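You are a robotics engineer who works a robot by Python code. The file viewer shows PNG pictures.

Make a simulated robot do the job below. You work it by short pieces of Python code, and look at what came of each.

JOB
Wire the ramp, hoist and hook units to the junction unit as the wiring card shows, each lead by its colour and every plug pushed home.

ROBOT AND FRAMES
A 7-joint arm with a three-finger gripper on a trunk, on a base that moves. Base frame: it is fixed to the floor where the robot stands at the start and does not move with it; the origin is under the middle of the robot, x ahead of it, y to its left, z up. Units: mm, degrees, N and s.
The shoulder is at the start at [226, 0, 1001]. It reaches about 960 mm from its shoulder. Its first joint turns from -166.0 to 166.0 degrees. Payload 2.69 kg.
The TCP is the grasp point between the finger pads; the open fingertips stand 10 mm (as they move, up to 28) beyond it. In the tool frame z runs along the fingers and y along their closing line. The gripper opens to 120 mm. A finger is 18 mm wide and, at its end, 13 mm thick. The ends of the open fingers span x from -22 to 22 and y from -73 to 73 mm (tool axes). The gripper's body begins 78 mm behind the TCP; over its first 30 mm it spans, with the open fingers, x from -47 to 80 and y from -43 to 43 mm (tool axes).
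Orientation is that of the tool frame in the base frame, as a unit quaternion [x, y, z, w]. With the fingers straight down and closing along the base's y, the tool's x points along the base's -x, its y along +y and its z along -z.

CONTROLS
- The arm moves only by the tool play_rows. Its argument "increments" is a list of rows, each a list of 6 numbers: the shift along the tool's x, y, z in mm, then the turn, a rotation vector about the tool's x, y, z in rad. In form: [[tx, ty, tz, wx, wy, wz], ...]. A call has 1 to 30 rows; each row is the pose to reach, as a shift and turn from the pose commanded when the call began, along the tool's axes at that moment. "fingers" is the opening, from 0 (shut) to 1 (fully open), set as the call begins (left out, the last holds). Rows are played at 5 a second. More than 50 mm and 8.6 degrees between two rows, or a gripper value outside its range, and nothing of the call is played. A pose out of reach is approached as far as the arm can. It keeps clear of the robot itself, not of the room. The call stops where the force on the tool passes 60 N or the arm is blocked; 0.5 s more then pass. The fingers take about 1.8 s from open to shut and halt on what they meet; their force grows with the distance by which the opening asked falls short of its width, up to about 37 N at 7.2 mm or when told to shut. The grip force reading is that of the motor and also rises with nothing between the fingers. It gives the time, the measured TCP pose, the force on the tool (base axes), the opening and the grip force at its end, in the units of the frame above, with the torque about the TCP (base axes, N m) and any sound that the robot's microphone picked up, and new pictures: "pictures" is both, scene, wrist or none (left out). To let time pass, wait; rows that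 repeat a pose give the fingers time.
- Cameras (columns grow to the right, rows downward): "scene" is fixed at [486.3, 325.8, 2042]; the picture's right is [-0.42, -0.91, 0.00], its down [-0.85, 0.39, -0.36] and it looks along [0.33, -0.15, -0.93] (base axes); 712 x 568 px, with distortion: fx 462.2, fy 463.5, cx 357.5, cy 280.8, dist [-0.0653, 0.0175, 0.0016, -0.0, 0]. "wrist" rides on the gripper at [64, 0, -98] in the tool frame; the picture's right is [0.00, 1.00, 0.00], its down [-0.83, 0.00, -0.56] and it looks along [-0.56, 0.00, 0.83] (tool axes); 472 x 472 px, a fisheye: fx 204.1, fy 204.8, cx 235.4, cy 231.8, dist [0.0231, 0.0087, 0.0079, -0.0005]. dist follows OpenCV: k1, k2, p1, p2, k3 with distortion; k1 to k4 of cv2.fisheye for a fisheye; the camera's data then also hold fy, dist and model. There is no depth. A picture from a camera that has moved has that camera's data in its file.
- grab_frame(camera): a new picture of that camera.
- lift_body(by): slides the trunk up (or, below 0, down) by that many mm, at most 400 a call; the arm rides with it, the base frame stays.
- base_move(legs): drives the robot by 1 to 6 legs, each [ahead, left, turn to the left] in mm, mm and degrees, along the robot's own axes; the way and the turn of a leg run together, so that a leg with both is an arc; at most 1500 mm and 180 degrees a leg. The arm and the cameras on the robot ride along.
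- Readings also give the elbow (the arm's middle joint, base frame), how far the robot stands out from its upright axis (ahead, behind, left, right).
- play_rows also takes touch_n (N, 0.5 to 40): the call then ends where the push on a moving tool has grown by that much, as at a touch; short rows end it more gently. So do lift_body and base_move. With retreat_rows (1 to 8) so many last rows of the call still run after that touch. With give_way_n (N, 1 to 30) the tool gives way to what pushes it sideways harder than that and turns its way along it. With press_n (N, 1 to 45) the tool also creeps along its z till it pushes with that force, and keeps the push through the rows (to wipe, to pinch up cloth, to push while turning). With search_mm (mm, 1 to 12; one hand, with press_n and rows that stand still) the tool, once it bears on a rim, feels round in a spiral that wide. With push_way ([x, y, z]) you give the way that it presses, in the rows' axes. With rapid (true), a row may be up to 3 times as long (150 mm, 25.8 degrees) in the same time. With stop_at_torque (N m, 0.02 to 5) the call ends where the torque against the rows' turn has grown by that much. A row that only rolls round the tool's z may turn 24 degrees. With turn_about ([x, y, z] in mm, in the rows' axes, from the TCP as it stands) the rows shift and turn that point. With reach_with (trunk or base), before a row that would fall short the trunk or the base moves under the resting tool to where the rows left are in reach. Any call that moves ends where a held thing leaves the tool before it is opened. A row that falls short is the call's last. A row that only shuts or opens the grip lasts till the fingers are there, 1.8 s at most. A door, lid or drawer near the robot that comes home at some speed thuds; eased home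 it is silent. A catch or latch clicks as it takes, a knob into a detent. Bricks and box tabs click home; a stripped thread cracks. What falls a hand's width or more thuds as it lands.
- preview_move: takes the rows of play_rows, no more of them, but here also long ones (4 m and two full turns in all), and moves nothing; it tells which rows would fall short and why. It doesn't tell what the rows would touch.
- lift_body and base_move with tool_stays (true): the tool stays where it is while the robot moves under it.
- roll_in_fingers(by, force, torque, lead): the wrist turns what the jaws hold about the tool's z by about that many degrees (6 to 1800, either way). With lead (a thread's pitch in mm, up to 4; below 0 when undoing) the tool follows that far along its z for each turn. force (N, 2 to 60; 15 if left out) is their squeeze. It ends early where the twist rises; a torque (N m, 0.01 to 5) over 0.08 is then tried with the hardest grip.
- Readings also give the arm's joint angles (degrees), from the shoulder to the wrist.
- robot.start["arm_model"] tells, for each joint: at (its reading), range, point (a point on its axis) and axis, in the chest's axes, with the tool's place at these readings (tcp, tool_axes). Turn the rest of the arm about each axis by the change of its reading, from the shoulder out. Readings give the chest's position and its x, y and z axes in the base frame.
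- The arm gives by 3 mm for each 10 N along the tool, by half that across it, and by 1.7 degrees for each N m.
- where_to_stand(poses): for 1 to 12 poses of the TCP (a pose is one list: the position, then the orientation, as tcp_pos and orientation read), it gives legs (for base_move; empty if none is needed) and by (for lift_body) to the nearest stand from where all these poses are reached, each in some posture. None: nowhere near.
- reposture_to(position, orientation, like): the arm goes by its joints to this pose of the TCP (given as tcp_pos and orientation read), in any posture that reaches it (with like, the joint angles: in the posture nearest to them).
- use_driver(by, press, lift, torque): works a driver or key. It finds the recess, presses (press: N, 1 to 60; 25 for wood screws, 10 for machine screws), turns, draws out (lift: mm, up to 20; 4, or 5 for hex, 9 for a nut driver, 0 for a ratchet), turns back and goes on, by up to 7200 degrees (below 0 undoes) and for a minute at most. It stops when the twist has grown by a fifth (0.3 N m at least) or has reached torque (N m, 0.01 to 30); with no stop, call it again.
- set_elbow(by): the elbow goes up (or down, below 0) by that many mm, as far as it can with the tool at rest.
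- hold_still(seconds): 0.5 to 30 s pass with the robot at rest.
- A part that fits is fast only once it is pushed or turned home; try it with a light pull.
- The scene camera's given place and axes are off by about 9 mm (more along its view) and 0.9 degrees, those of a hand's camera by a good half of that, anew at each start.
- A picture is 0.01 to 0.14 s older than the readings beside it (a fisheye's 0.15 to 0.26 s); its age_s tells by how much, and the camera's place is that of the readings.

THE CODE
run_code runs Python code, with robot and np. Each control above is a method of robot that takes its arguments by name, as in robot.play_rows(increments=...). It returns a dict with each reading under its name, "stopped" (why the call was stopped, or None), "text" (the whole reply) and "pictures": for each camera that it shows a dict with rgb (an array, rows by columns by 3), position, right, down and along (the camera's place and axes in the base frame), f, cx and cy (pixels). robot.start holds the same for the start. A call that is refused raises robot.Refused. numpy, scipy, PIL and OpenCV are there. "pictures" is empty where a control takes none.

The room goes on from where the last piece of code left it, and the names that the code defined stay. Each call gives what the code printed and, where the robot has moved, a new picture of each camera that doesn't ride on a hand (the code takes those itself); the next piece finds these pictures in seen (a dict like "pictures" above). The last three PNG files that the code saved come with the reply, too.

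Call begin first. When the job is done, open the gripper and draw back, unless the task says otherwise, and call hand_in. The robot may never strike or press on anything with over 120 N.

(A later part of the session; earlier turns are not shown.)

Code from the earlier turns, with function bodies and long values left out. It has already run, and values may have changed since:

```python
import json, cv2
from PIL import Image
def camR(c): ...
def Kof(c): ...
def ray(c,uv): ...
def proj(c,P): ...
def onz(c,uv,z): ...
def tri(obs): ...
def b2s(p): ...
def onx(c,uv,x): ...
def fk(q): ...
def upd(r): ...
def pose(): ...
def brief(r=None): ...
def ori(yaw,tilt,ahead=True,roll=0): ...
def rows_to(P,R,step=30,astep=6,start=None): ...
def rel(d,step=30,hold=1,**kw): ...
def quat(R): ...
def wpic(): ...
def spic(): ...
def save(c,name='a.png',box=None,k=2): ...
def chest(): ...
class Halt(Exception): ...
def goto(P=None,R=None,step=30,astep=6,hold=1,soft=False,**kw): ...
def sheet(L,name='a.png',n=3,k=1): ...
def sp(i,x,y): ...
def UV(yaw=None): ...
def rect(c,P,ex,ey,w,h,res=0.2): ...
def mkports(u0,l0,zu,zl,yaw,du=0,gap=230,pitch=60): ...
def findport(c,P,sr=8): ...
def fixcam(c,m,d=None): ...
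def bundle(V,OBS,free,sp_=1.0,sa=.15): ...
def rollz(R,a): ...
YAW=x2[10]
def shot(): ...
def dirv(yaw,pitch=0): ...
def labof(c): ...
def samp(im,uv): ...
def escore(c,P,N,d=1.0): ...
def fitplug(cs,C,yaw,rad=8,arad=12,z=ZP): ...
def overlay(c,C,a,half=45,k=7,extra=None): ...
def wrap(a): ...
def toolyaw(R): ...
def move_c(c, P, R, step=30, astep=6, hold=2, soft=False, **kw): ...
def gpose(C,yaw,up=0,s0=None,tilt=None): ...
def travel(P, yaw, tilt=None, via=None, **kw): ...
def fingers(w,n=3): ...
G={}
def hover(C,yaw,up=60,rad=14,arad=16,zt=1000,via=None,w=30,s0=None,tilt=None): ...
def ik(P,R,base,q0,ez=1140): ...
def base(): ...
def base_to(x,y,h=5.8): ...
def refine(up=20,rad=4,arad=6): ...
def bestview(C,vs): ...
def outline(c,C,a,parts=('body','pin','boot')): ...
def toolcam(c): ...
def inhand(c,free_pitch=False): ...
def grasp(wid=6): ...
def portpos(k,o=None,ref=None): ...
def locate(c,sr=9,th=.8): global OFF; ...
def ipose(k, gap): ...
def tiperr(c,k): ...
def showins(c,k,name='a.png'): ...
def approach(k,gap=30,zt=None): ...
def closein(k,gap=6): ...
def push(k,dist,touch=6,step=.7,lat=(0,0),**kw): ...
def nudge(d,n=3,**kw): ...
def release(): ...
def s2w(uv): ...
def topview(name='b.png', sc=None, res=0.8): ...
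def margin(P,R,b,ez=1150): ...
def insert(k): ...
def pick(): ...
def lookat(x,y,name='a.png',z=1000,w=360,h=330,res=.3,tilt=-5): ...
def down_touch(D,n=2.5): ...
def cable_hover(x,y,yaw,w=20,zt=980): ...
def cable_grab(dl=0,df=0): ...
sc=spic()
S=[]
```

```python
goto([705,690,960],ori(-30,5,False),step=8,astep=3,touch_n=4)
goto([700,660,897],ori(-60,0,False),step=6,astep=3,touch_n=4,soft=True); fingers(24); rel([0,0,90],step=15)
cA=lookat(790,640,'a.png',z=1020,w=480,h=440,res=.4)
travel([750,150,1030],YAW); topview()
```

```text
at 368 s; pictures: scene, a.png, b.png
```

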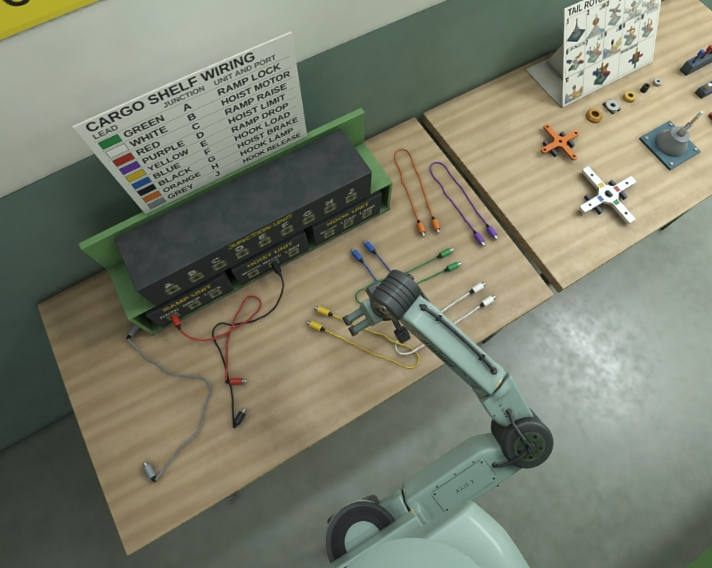

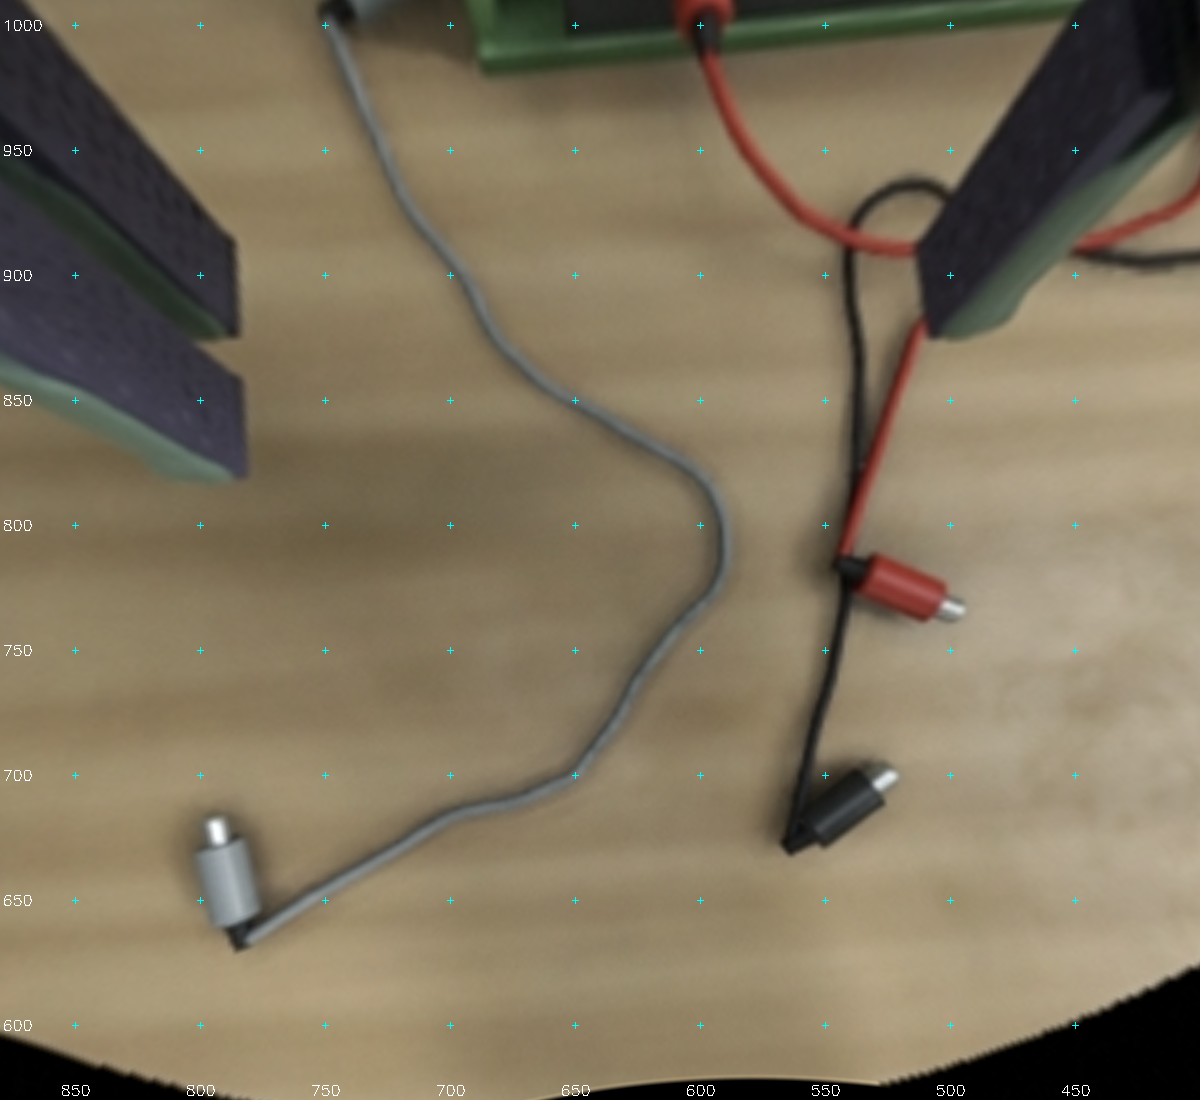

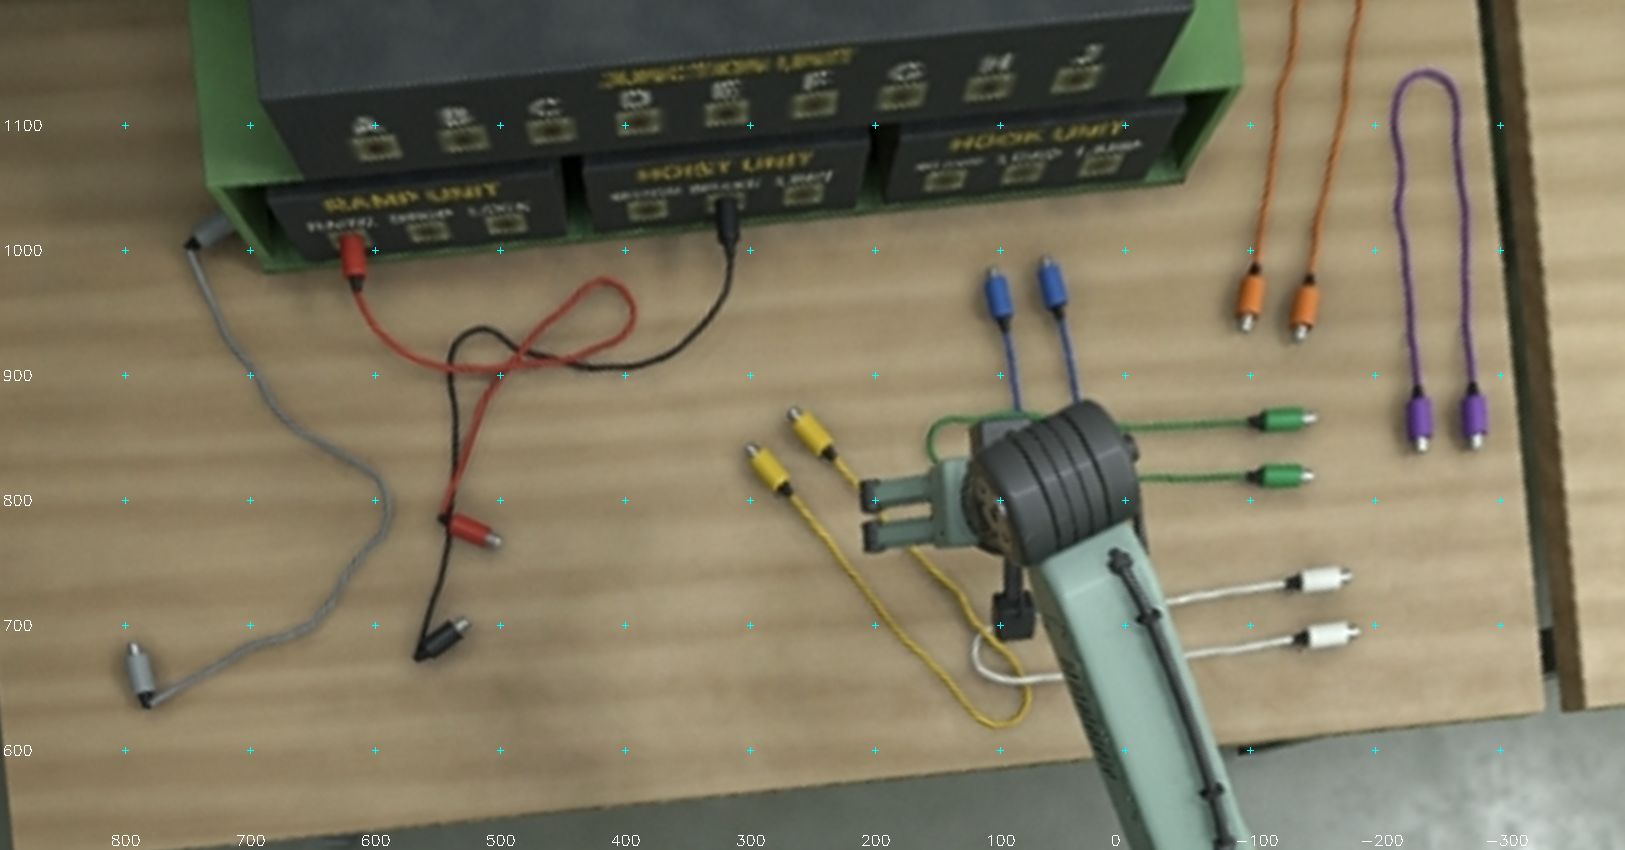

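```python
def rough_hover(C,yaw,rev=False,fw=4,w=28,rad=10,arad=16,zt=990,via=None):
    ty=yaw+(180 if rev else 0); p0,_=pose()
    if p0[2]<zt-5: goto([p0[0],p0[1],zt])
    P=np.array([C[0],C[1],0.])+dirv(yaw)*fw
    travel([P[0],P[1],zt],ty,tilt=0,fingers=w/120,via=via); goto([P[0],P[1],935],ori(ty,0,False),hold=2)
    c=shot(); C,y,sc=fitplug(c,C,yaw,rad,arad); G.update(C=C,yaw=y,c=c,rev=rev,fw=fw)
    print('plug',C,round(y,1),round(sc,1)); brief()
    Image.fromarray(np.hstack([cv2.resize(c['rgb'],(708,708),interpolation=cv2.INTER_CUBIC),overlay(c,C,dirv(y),59,6)])).save('a.png')
def rough_grab(up=3):
    c=G['c']; P=G['C']+dirv(G['yaw'])*G['fw']; P[2]=c['p2'][2]; R=ori(G['yaw']+(180 if G['rev'] else 0),0,False)
    move_c(c,P,R,hold=1); p,_=pose(); goto([p[0],p[1],889+up],R,step=5,touch_n=3,soft=True); fingers(8,4); brief()
rough_hover([774,519],-112,rev=True)
```

```text
plug [775.04 523.51 870.  ] -113.2 7.3
t 372.4 p [773.1, 518.1, 936.0] F [1.2, -0.9, -0.6] T [0.02, 0.0, -0.03] w 27.5 gf 0.1 stop None
   q [44.6, 105.3, -78.7, 111.3, 108.3, -94.3, 6.5] elb [643.8, 183.6, 1131.7] []
at 372 s; pictures: scene, a.png
```

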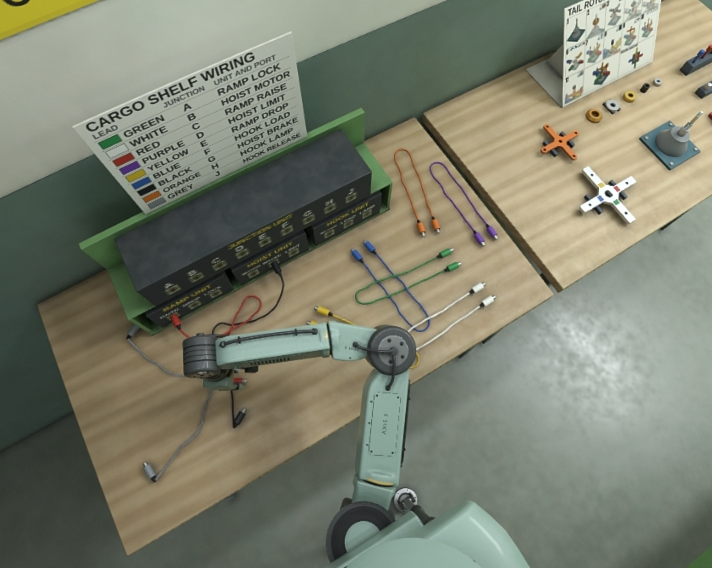

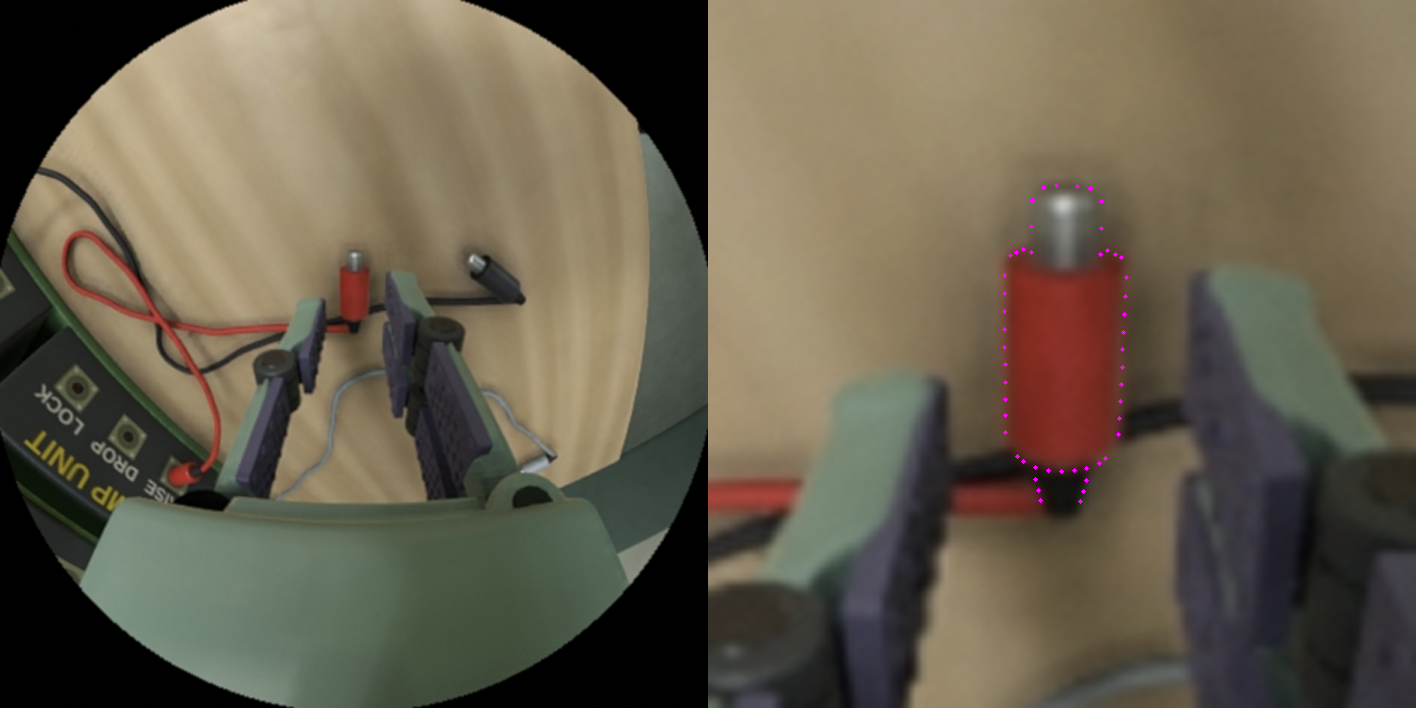

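```python
G['fw']=6; rough_grab()
def carry(wps,step=14,n=4):
    for P,yaw in wps:
        p0,R0=pose(); tl=np.degrees(np.arcsin(np.clip(R0[:2,2]@dirv(toolyaw(R0))[:2],-1,1)))
        if len(P)==4: tl=P[3]
        travel(P[:3],yaw,tilt=tl,step=step,astep=4,touch_n=n)
carry([([770,530,960],67),([620,620,990],10),([590,820,990],-40)]); brief()
sc=spic(); save(sc,'a.png',box=(0,250,360,568),k=3.5); c=shot(); save(c,'b.png',k=1.5)
```

```text
t 377.1 p [773.1, 517.8, 892.3] F [0.2, -0.3, 0.1] T [0.05, 0.0, -0.01] w 18.0 gf 35.4 stop None
   q [44.4, 102.4, -83.1, 113.0, 104.2, -91.5, 8.4] elb [651.9, 177.7, 1111.1] []
t 396.4 p [589.6, 821.1, 989.4] F [-0.1, 0.2, -0.6] T [-0.02, 0.0, -0.03] w 18.0 gf 35.2 stop None
   q [-5.7, 113.0, -82.3, 93.9, 113.9, -95.4, 147.9] elb [672.0, 469.9, 1176.8] []
at 397 s; pictures: scene, a.png, b.png
```

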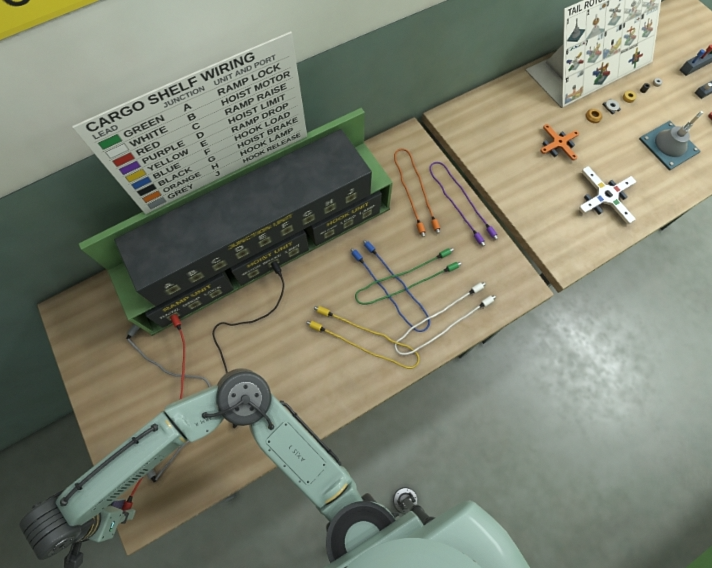

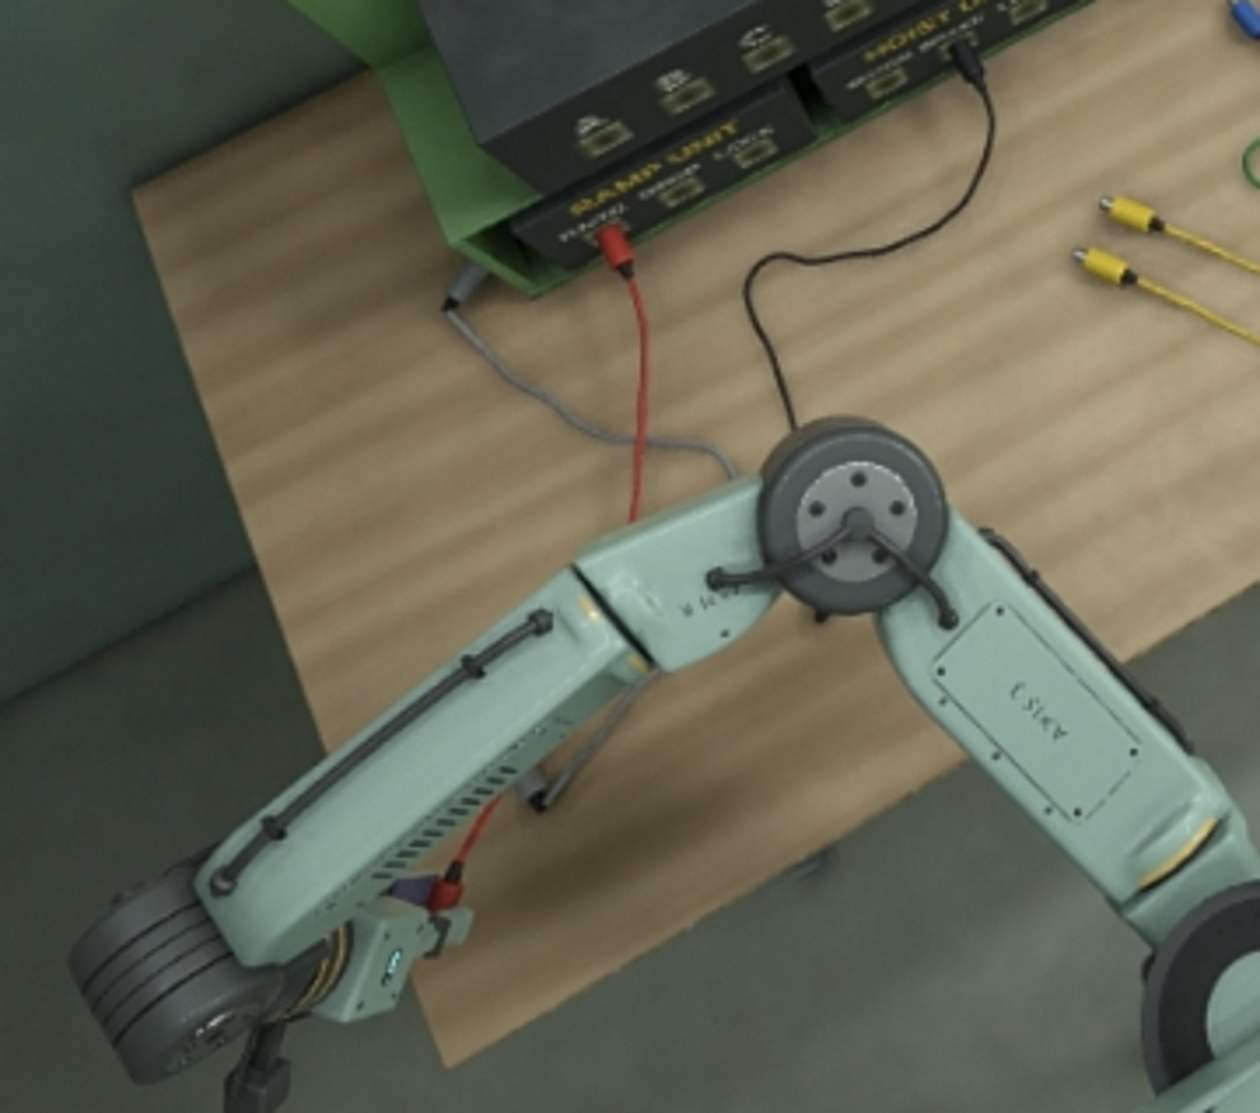

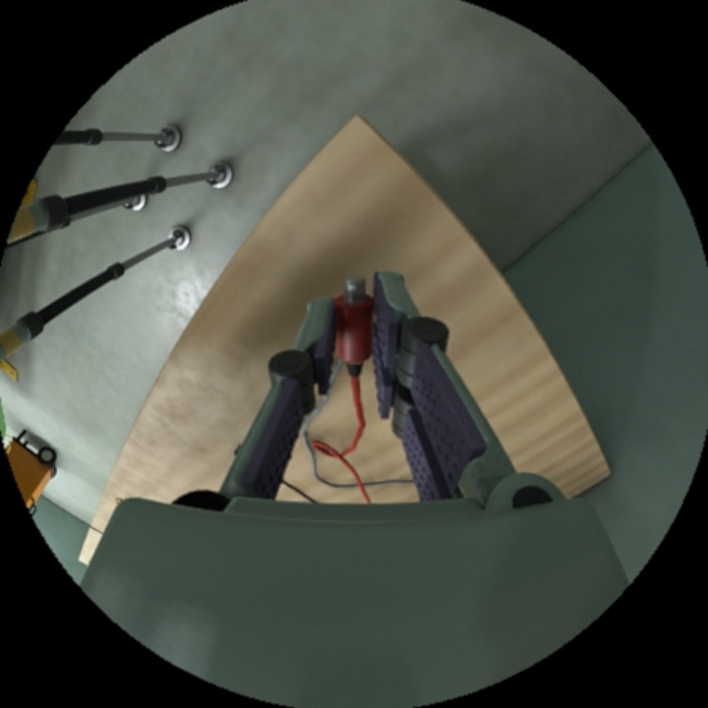

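```python
carry([([760,815,960],-55)]); p,_=pose(); goto([p[0],p[1],892],step=5,touch_n=3,soft=True); fingers(30); rel([0,0,95],step=15)
rough_hover([685,542],-55,rev=False,fw=10)
```

```text
plug [686.76 545.27 870.  ] -52.8 4.6
t 414.8 p [692.5, 533.3, 934.4] F [0.6, -0.5, -0.6] T [0.02, 0.03, 0.01] w 27.9 gf 0.0 stop None
   q [45.2, 104.7, -74.8, 124.4, 110.6, -93.8, 142.4] elb [644.5, 177.3, 1135.0] []
at 415 s; pictures: scene, a.png
```

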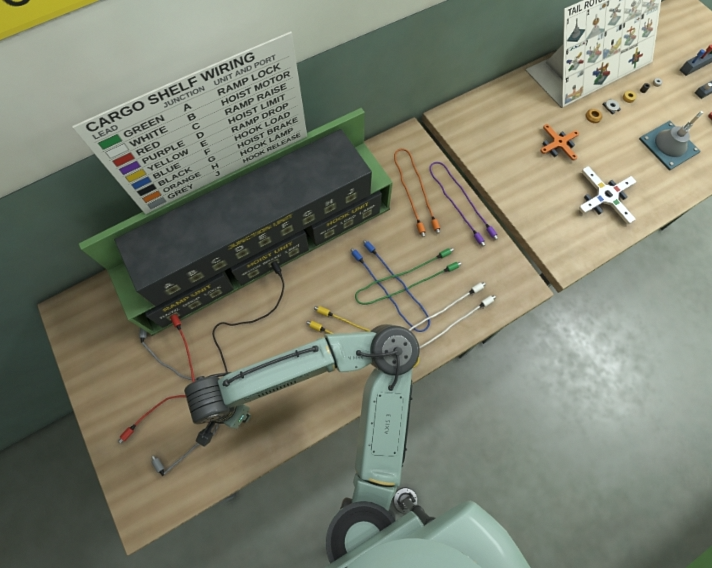

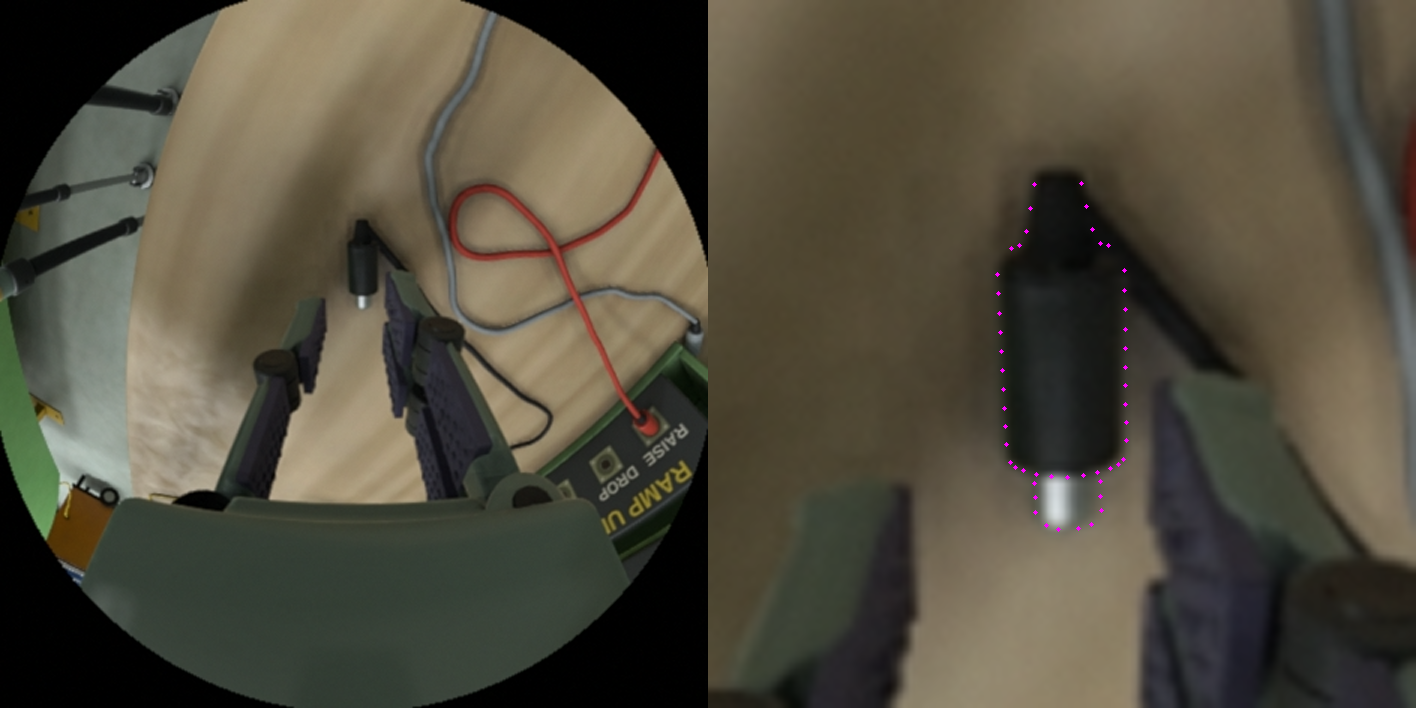

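```python
G['fw']=6; rough_grab(up=5)
carry([([680,535,930],-60),([620,400,935],-90),([615,200,935],-90),([640,235,920],-90)]); brief()
p,_=pose(); goto([p[0],p[1],893.5],step=5,touch_n=3,soft=True); fingers(30); rel([0,0,100],step=15)
travel([700,-60,1030],-60); topview(); brief()
```

```text
t 419.2 p [690.7, 540.9, 895.1] F [-0.5, 0.0, 0.5] T [0.02, -0.01, -0.02] w 17.9 gf 34.3 stop None
   q [44.0, 102.2, -79.9, 126.0, 106.1, -90.6, 141.3] elb [650.7, 178.7, 1112.4] []
t 438.0 p [640.9, 236.1, 921.0] F [-1.0, 0.3, -0.7] T [0.0, 0.03, 0.03] w 17.7 gf 33.9 stop None
   q [101.5, 101.9, -72.0, 135.1, 111.3, -93.5, 131.6] elb [353.4, 21.4, 1119.4] []
t 446.0 p [699.5, -60.4, 1030.5] F [0.4, -0.4, 0.4] T [0.02, 0.01, 0.0] w 30.5 gf 0.1 stop None
   q [104.4, 106.8, -72.2, 91.2, 97.8, -100.3, 55.3] elb [333.6, 27.0, 1147.9] []
at 446 s; pictures: scene, b.png
```

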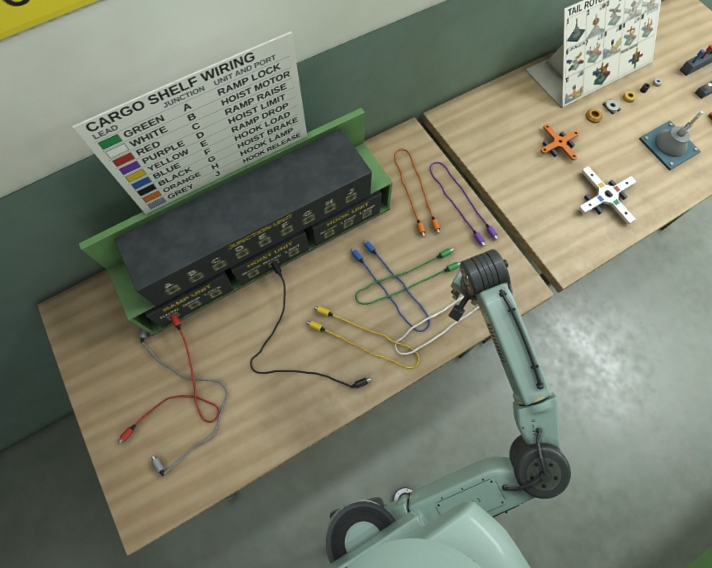

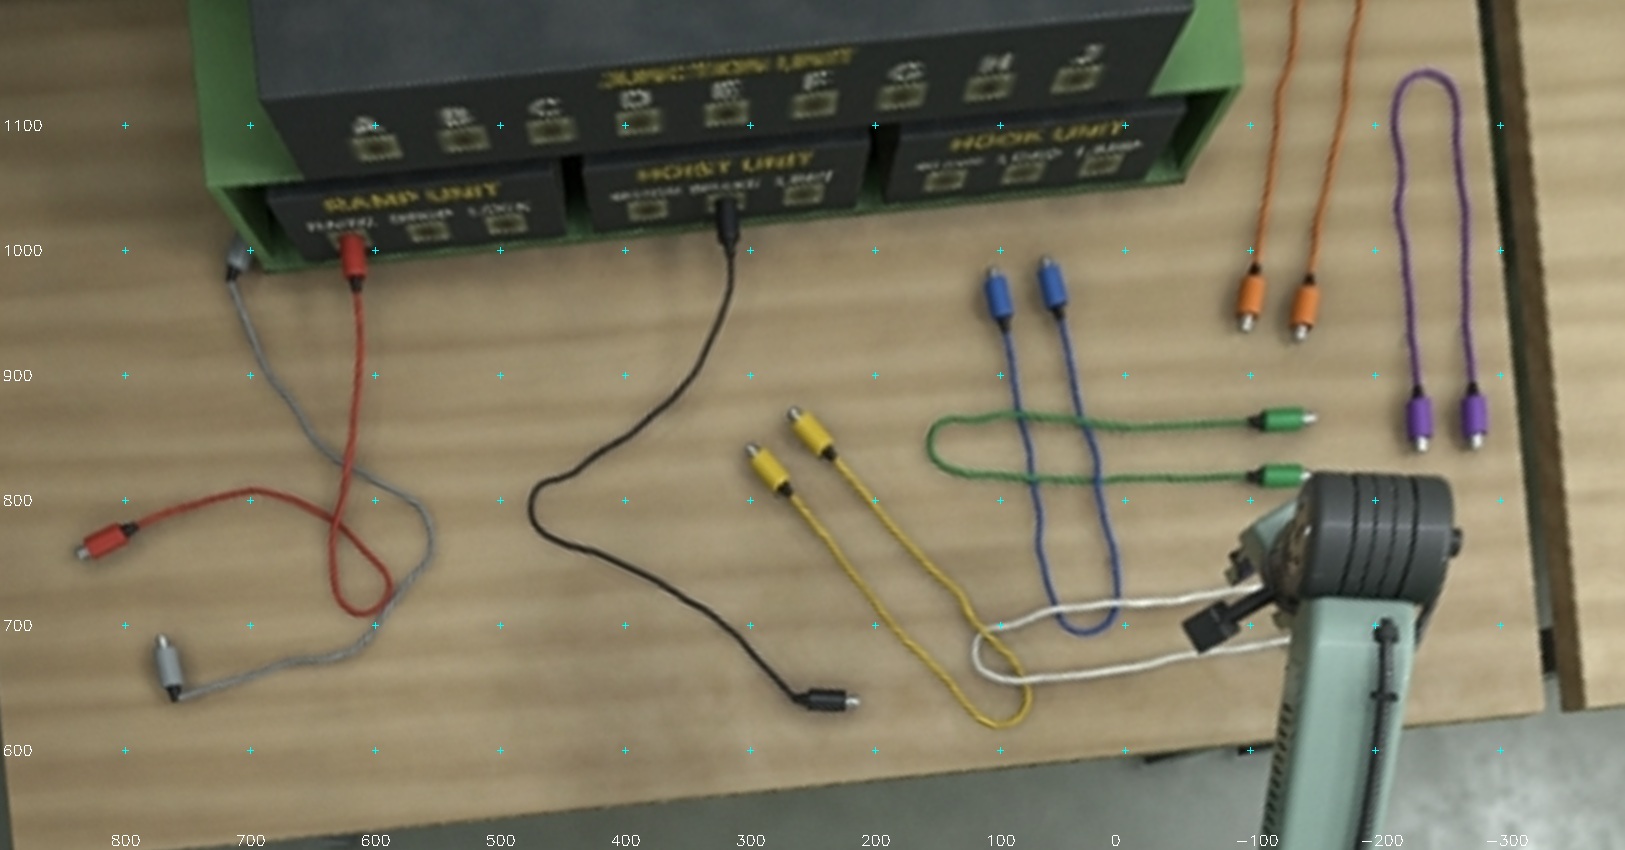

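```python
rough_hover([852,250],42,fw=0); rough_grab(up=2)
carry([([860,240,925],35),([905,180,915],12)]); p,_=pose(); goto([p[0],p[1],891],step=5,touch_n=3,soft=True); fingers(30); rel([0,0,100],step=15)
print(margin(*gpose([691,-164],-83,0),base()),margin(*gpose([691,-164],-83,100),base()))
hover([691,-164],-83,w=28)
```

```text
plug [852.58 249.32 870.  ] 42.5 8.2
t 452.1 p [851.7, 250.0, 934.7] F [0.1, 0.3, -0.2] T [0.02, -0.01, 0.0] w 27.9 gf 0.0 stop None
   q [68.8, 100.4, -79.0, 96.7, 101.9, -99.6, -6.6] elb [544.9, 70.5, 1103.2] []
t 456.7 p [853.7, 250.1, 890.3] F [-0.6, -0.3, -0.1] T [-0.03, -0.01, 0.02] w 18.0 gf 30.1 stop None
   q [69.3, 97.2, -82.5, 99.1, 98.3, -96.0, -6.7] elb [543.7, 67.5, 1080.8] []
(np.float64(35.72008292548783), array([101.47, 109.68, -99.2 ,  82.97,  99.54, -79.28,  68.83])) (np.float64(19.657594189901403), array([100.33, 108.15, -83.56,  76.41,  95.32, -95.34,  65.48]))
plug [ 692.87 -158.58  870.  ] -82.2 5.3
t 472.5 p [688.6, -150.2, 951.9] F [-0.7, 0.0, -0.7] T [-0.01, 0.0, -0.02] w 27.5 gf 0.1 stop None
   q [102.8, 104.2, -84.3, 81.1, 92.1, -92.8, 67.4] elb [342.4, 21.0, 1128.0] []
at 473 s; pictures: scene, a.png
```

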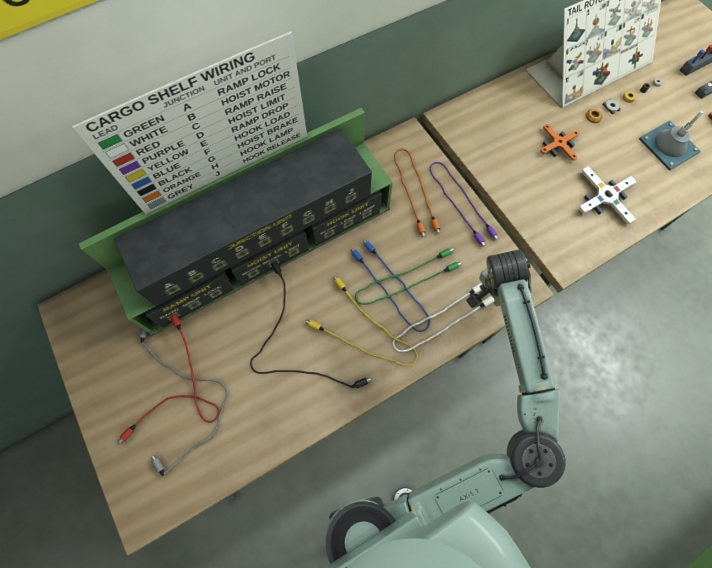

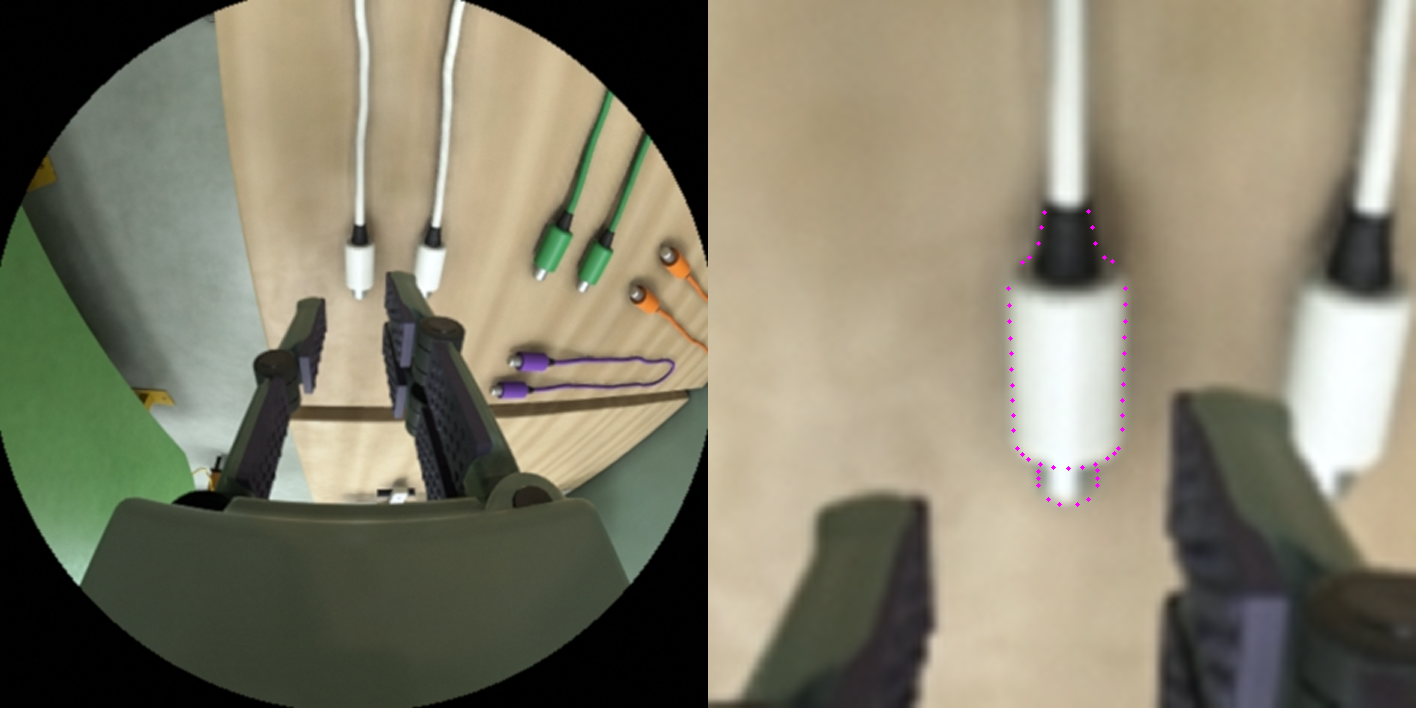

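```python
pick()
wps=[([660,-90,990,12],-83),([610,40,1060,15],-70),([640,170,1080,15],-40),([780,240,1070,12],0)]
for P,y in wps: print(margin(P[:3],ori(y,P[3],False),base(),1200))
carry(wps); brief(); c=shot(); save(c,'a.png',k=2)
```

```text
plug [ 692.34 -159.79  870.  ] -83.0 4.7
t 473.9 p [690.0, -143.7, 912.8] F [-0.7, -0.2, -0.5] T [0.02, 0.02, 0.0] w 27.5 gf 0.2 stop None
   q [103.3, 101.4, -86.8, 84.6, 89.5, -90.4, 69.5] elb [344.1, 15.4, 1109.3] []
t 476.9 p [689.5, -142.3, 892.3] F [-0.3, -1.0, 0.1] T [-0.02, -0.01, 0.01] w 27.5 gf 0.2 stop stopped in row 13: the force on the tool changed by as much as was asked; the commanded pose now lies on the row's line, as far along as the tool got
   q [103.5, 99.4, -87.6, 85.4, 88.1, -89.4, 70.6] elb [339.3, 17.4, 1097.4] []
t 479.5 p [689.5, -142.4, 893.0] F [0.3, -0.6, 1.3] T [-0.06, -0.01, 0.0] w 17.2 gf 36.0 stop None
   q [103.7, 99.4, -87.4, 85.7, 87.9, -89.3, 70.7] elb [336.1, 12.8, 1099.9] []
z at grasp 893.3 expected 891.6 Ct [-10.49   0.    25.2 ] at [-0.98  0.    0.21]
t 481.7 p [690.9, -142.4, 920.5] F [-0.3, -0.2, 0.7] T [0.03, 0.0, -0.01] w 17.2 gf 36.6 stop None
   q [103.2, 101.0, -85.2, 84.3, 89.3, -91.7, 69.8] elb [340.8, 14.0, 1106.5] []
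in hand ds,dy,dyaw [ 2.51  0.9  -0.  ] score 4.3
in hand ds,dy,dyaw [ 1.35 -0.22 -1.2 ] score 6.6
(np.float64(27.88505702601529), array([109.26, 117.23, -87.78,  92.86, 105.85, -87.11,  72.92]))
(np.float64(17.250196484428898), array([120.8 , 114.9 , -63.32, 115.26, 109.52, -97.75,  76.81]))
(np.float64(16.777177111449063), array([112.08, 114.  , -52.68, 123.68, 117.37, -98.22,  67.69]))
(np.float64(21.6076945845179), array([ 85.92, 115.14, -65.96, 107.  , 114.9 , -93.39,  34.7 ]))
t 505.4 p [781.2, 241.0, 1070.2] F [-0.9, -0.4, -0.3] T [-0.02, 0.02, 0.03] w 17.2 gf 37.0 stop None
   q [83.6, 108.9, -61.8, 108.2, 110.6, -99.5, 38.2] elb [452.9, 51.8, 1166.7] []
at 506 s; pictures: scene, c.png, a.png
```

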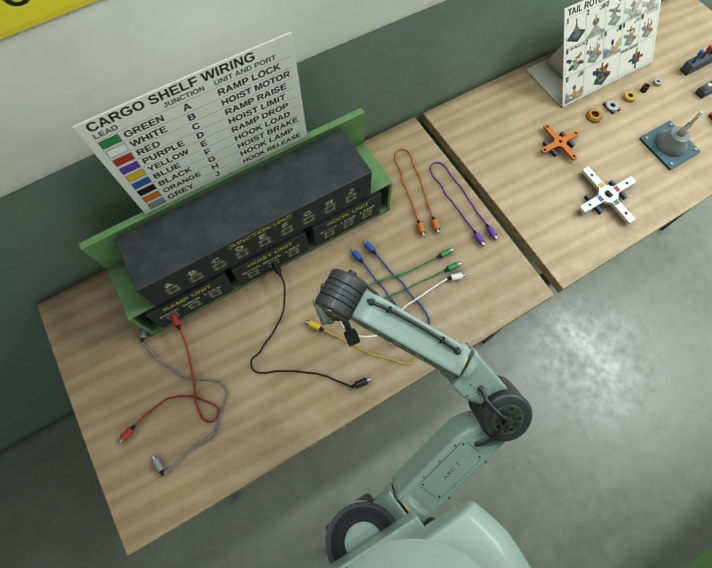

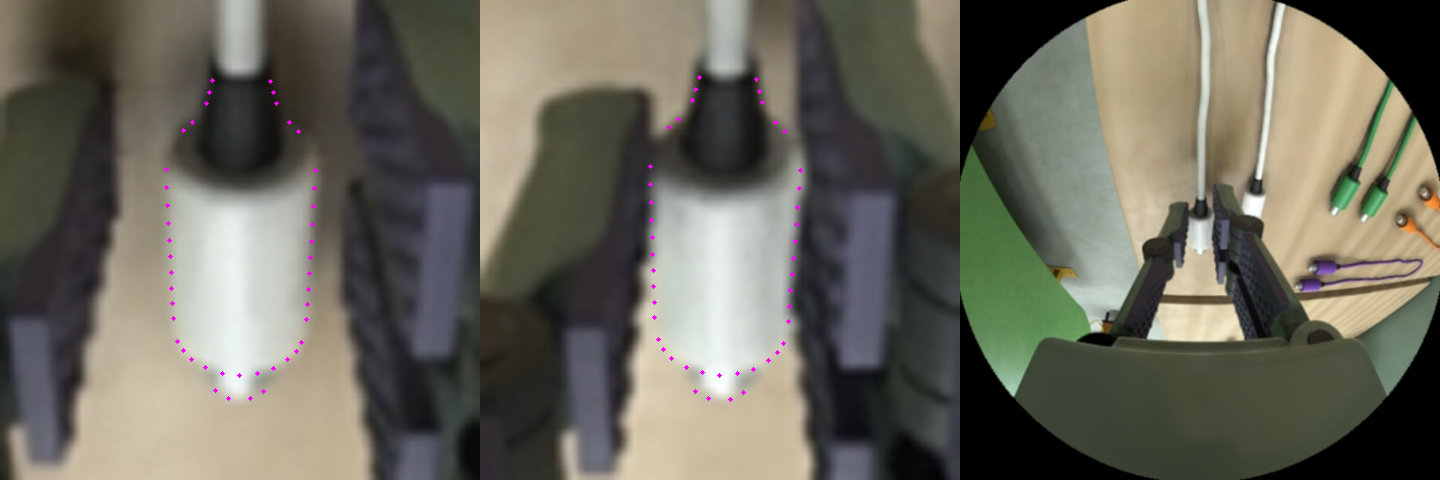

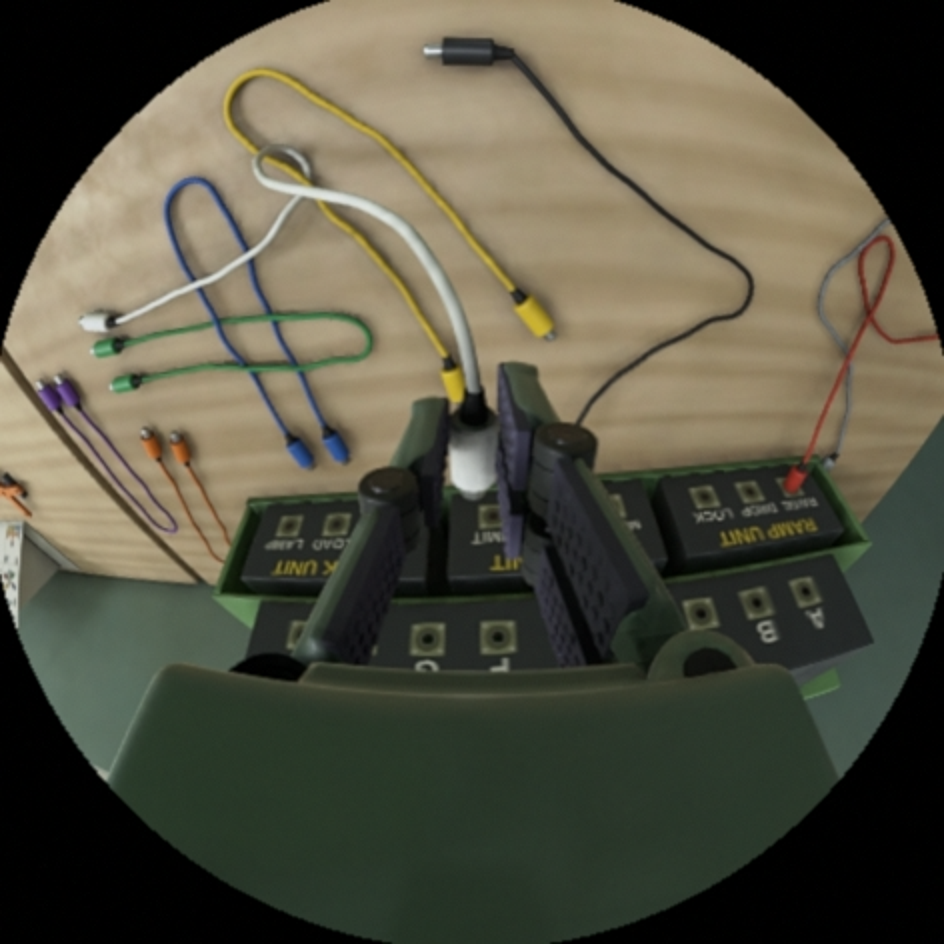

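```python
carry([([650,280,1060,12],20),([640,420,1020,12],60),([680,500,1000,12],60)]); brief(); c=shot(); save(c,'a.png',k=2)
```

```text
t 522.6 p [681.8, 501.5, 999.8] F [0.3, -0.8, -0.6] T [0.0, 0.0, 0.05] w 17.2 gf 36.5 stop None
   q [60.9, 109.0, -63.3, 130.0, 117.3, -85.6, 21.0] elb [568.3, 113.1, 1169.2] []
at 523 s; pictures: scene, a.png
```

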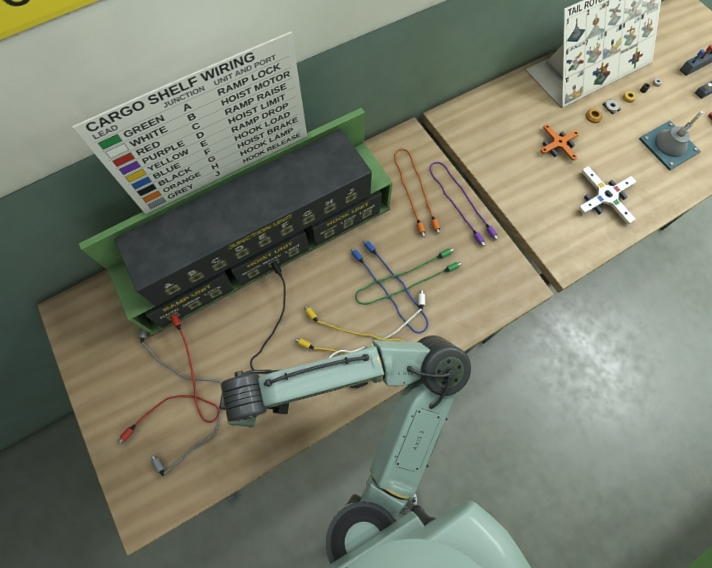

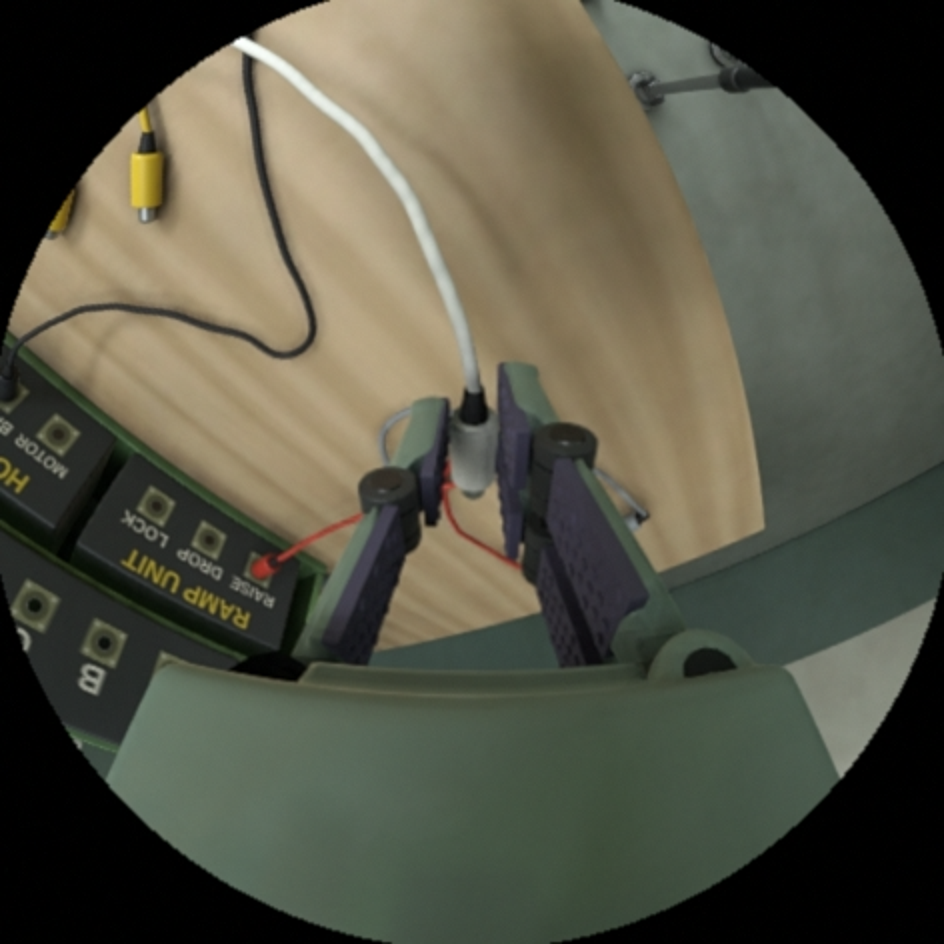

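```python
carry([([800,420,1030,12],YAW),([890,370,1000,12],YAW)])
approach('MOTOR'); insert('MOTOR')
cA=lookat(760,230,'b.png',z=1020,w=480,h=400,res=.36)
```

```text
ports [('DROP', 0.98), ('MOTOR', 0.98), ('LIMIT', 0.98), ('RELEASE', 0.97)] OFF [-0.49 -0.45  0.66 -0.09] res 1.6
ports [('DROP', 0.98), ('LOCK', 0.98), ('MOTOR', 0.96), ('LIMIT', 0.98), ('RELEASE', 0.97)] OFF [ 1.08  0.73 -0.36  0.01] res 0.5
tip err [-31.64  -0.39  -0.08  -0.48   0.47]
t 538.6 p [937.8, 372.4, 932.0] F [0.6, 0.3, 0.3] T [-0.02, 0.02, -0.02] w 17.2 gf 36.6 stop None
   q [53.4, 100.5, -81.6, 92.9, 92.7, -88.5, 40.8] elb [617.8, 135.6, 1107.3] []
ports [('DROP', 0.98), ('LOCK', 0.98), ('LIMIT', 0.98), ('RELEASE', 0.97)] OFF [-0.55  1.52 -0.61 -0.03] res 1.1
tip err [-5.3   0.03  0.52  0.03 -0.23]
push F(u,l,z) [-1.21 -1.08  0.8 ] | []
tip [ 4.14 -2.58  0.7 ] F [-2.8  -0.82 -0.6 ] T [-0.08, 0.05, -0.04] gf 36.5 []
tip [ 4.58 -2.75  0.69] F [-3.47 -1.56  1.4 ] T [-0.04, 0.04, -0.03] gf 36.5 []
tip [ 6.33 -2.35  1.5 ] F [-3.62 -1.04  0.5 ] T [0.0, 0.07, 0.01] gf 36.3 []
tip [ 6.18 -2.23  1.01] F [-5.  -0.7  0.9] T [0.0, 0.17, 0.01] gf 36.8 []
tip [ 6.7  -2.19  1.12] F [-7.44 -2.06  0.5 ] T [-0.05, 0.18, -0.07] gf 36.9 []
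tip [ 7.4  -0.75  0.73] F [-9.87 -1.22 -0.6 ] T [-0.02, 0.21, -0.01] gf 36.1 []
tip [ 8.14 -1.29  2.04] F [-12.64   0.27   2.  ] T [-0.06, 0.23, 0.01] gf 36.2 []
tip [ 8.44 -1.38  2.06] F [-13.37  -0.06   0.3 ] T [0.0, 0.33, 0.02] gf 36.5 []
tip [11.74 -2.01  1.75] F [-9.65  0.97  0.  ] T [-0.02, 0.27, 0.01] gf 36.9 []
tip [12.07 -1.75  1.15] F [-9.67  0.77 -0.9 ] T [-0.04, 0.22, 0.03] gf 36.8 ['heard: snap']
tip [12.49 -1.77  1.07] F [-13.07  -1.     0.  ] T [0.0, 0.3, -0.02] gf 36.9 []
tip [12.44 -1.77  0.99] F [-16.91  -0.21   2.5 ] T [0.0, 0.29, -0.05] gf 37.0 []
tip [13.02 -1.5   0.5 ] F [-18.5   -1.05  -0.2 ] T [-0.06, 0.37, -0.03] gf 36.1 []
tip [13.08 -1.46  0.33] F [-22.27   1.44  -1.1 ] T [-0.08, 0.5, -0.05] gf 36.4 []
seated [13.29 -2.55  0.09  0.16 -1.53] snap True
tip [13.04 -1.5   0.74] F [-5.69  1.38 -0.1 ] T [0.04, 0.19, 0.02] gf 37.0 []
tip [13.08 -1.5   0.8 ] F [-2.11  2.02  0.2 ] T [0.03, 0.13, 0.08] gf 37.0 []
tip [13.02 -1.49  0.79] F [ 1.39  2.87 -0.2 ] T [0.04, 0.06, 0.08] gf 36.8 []
tip [12.51 -2.81  1.76] F [5.87 2.42 0.2 ] T [0.05, -0.07, 0.09] gf 37.1 []
tip [12.57 -2.71  1.67] F [1.28 1.78 0.3 ] T [0.07, -0.05, 0.07] gf 36.4 []
t 559.4 p [980.4, 375.2, 931.9] F [-0.4, -0.6, 0.0] T [0.0, -0.01, -0.02] w 29.4 gf 0.0 stop None
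   q [47.3, 99.7, -82.4, 81.7, 91.8, -88.9, 34.7] elb [642.4, 162.9, 1100.7] []
ports [('DROP', 0.97), ('LOCK', 0.97), ('LIMIT', 0.97), ('RELEASE', 0.96)] OFF [-0.62 -0.49  0.48 -0.05] res 0.4
at 566 s; pictures: scene, a.png, b.png
```

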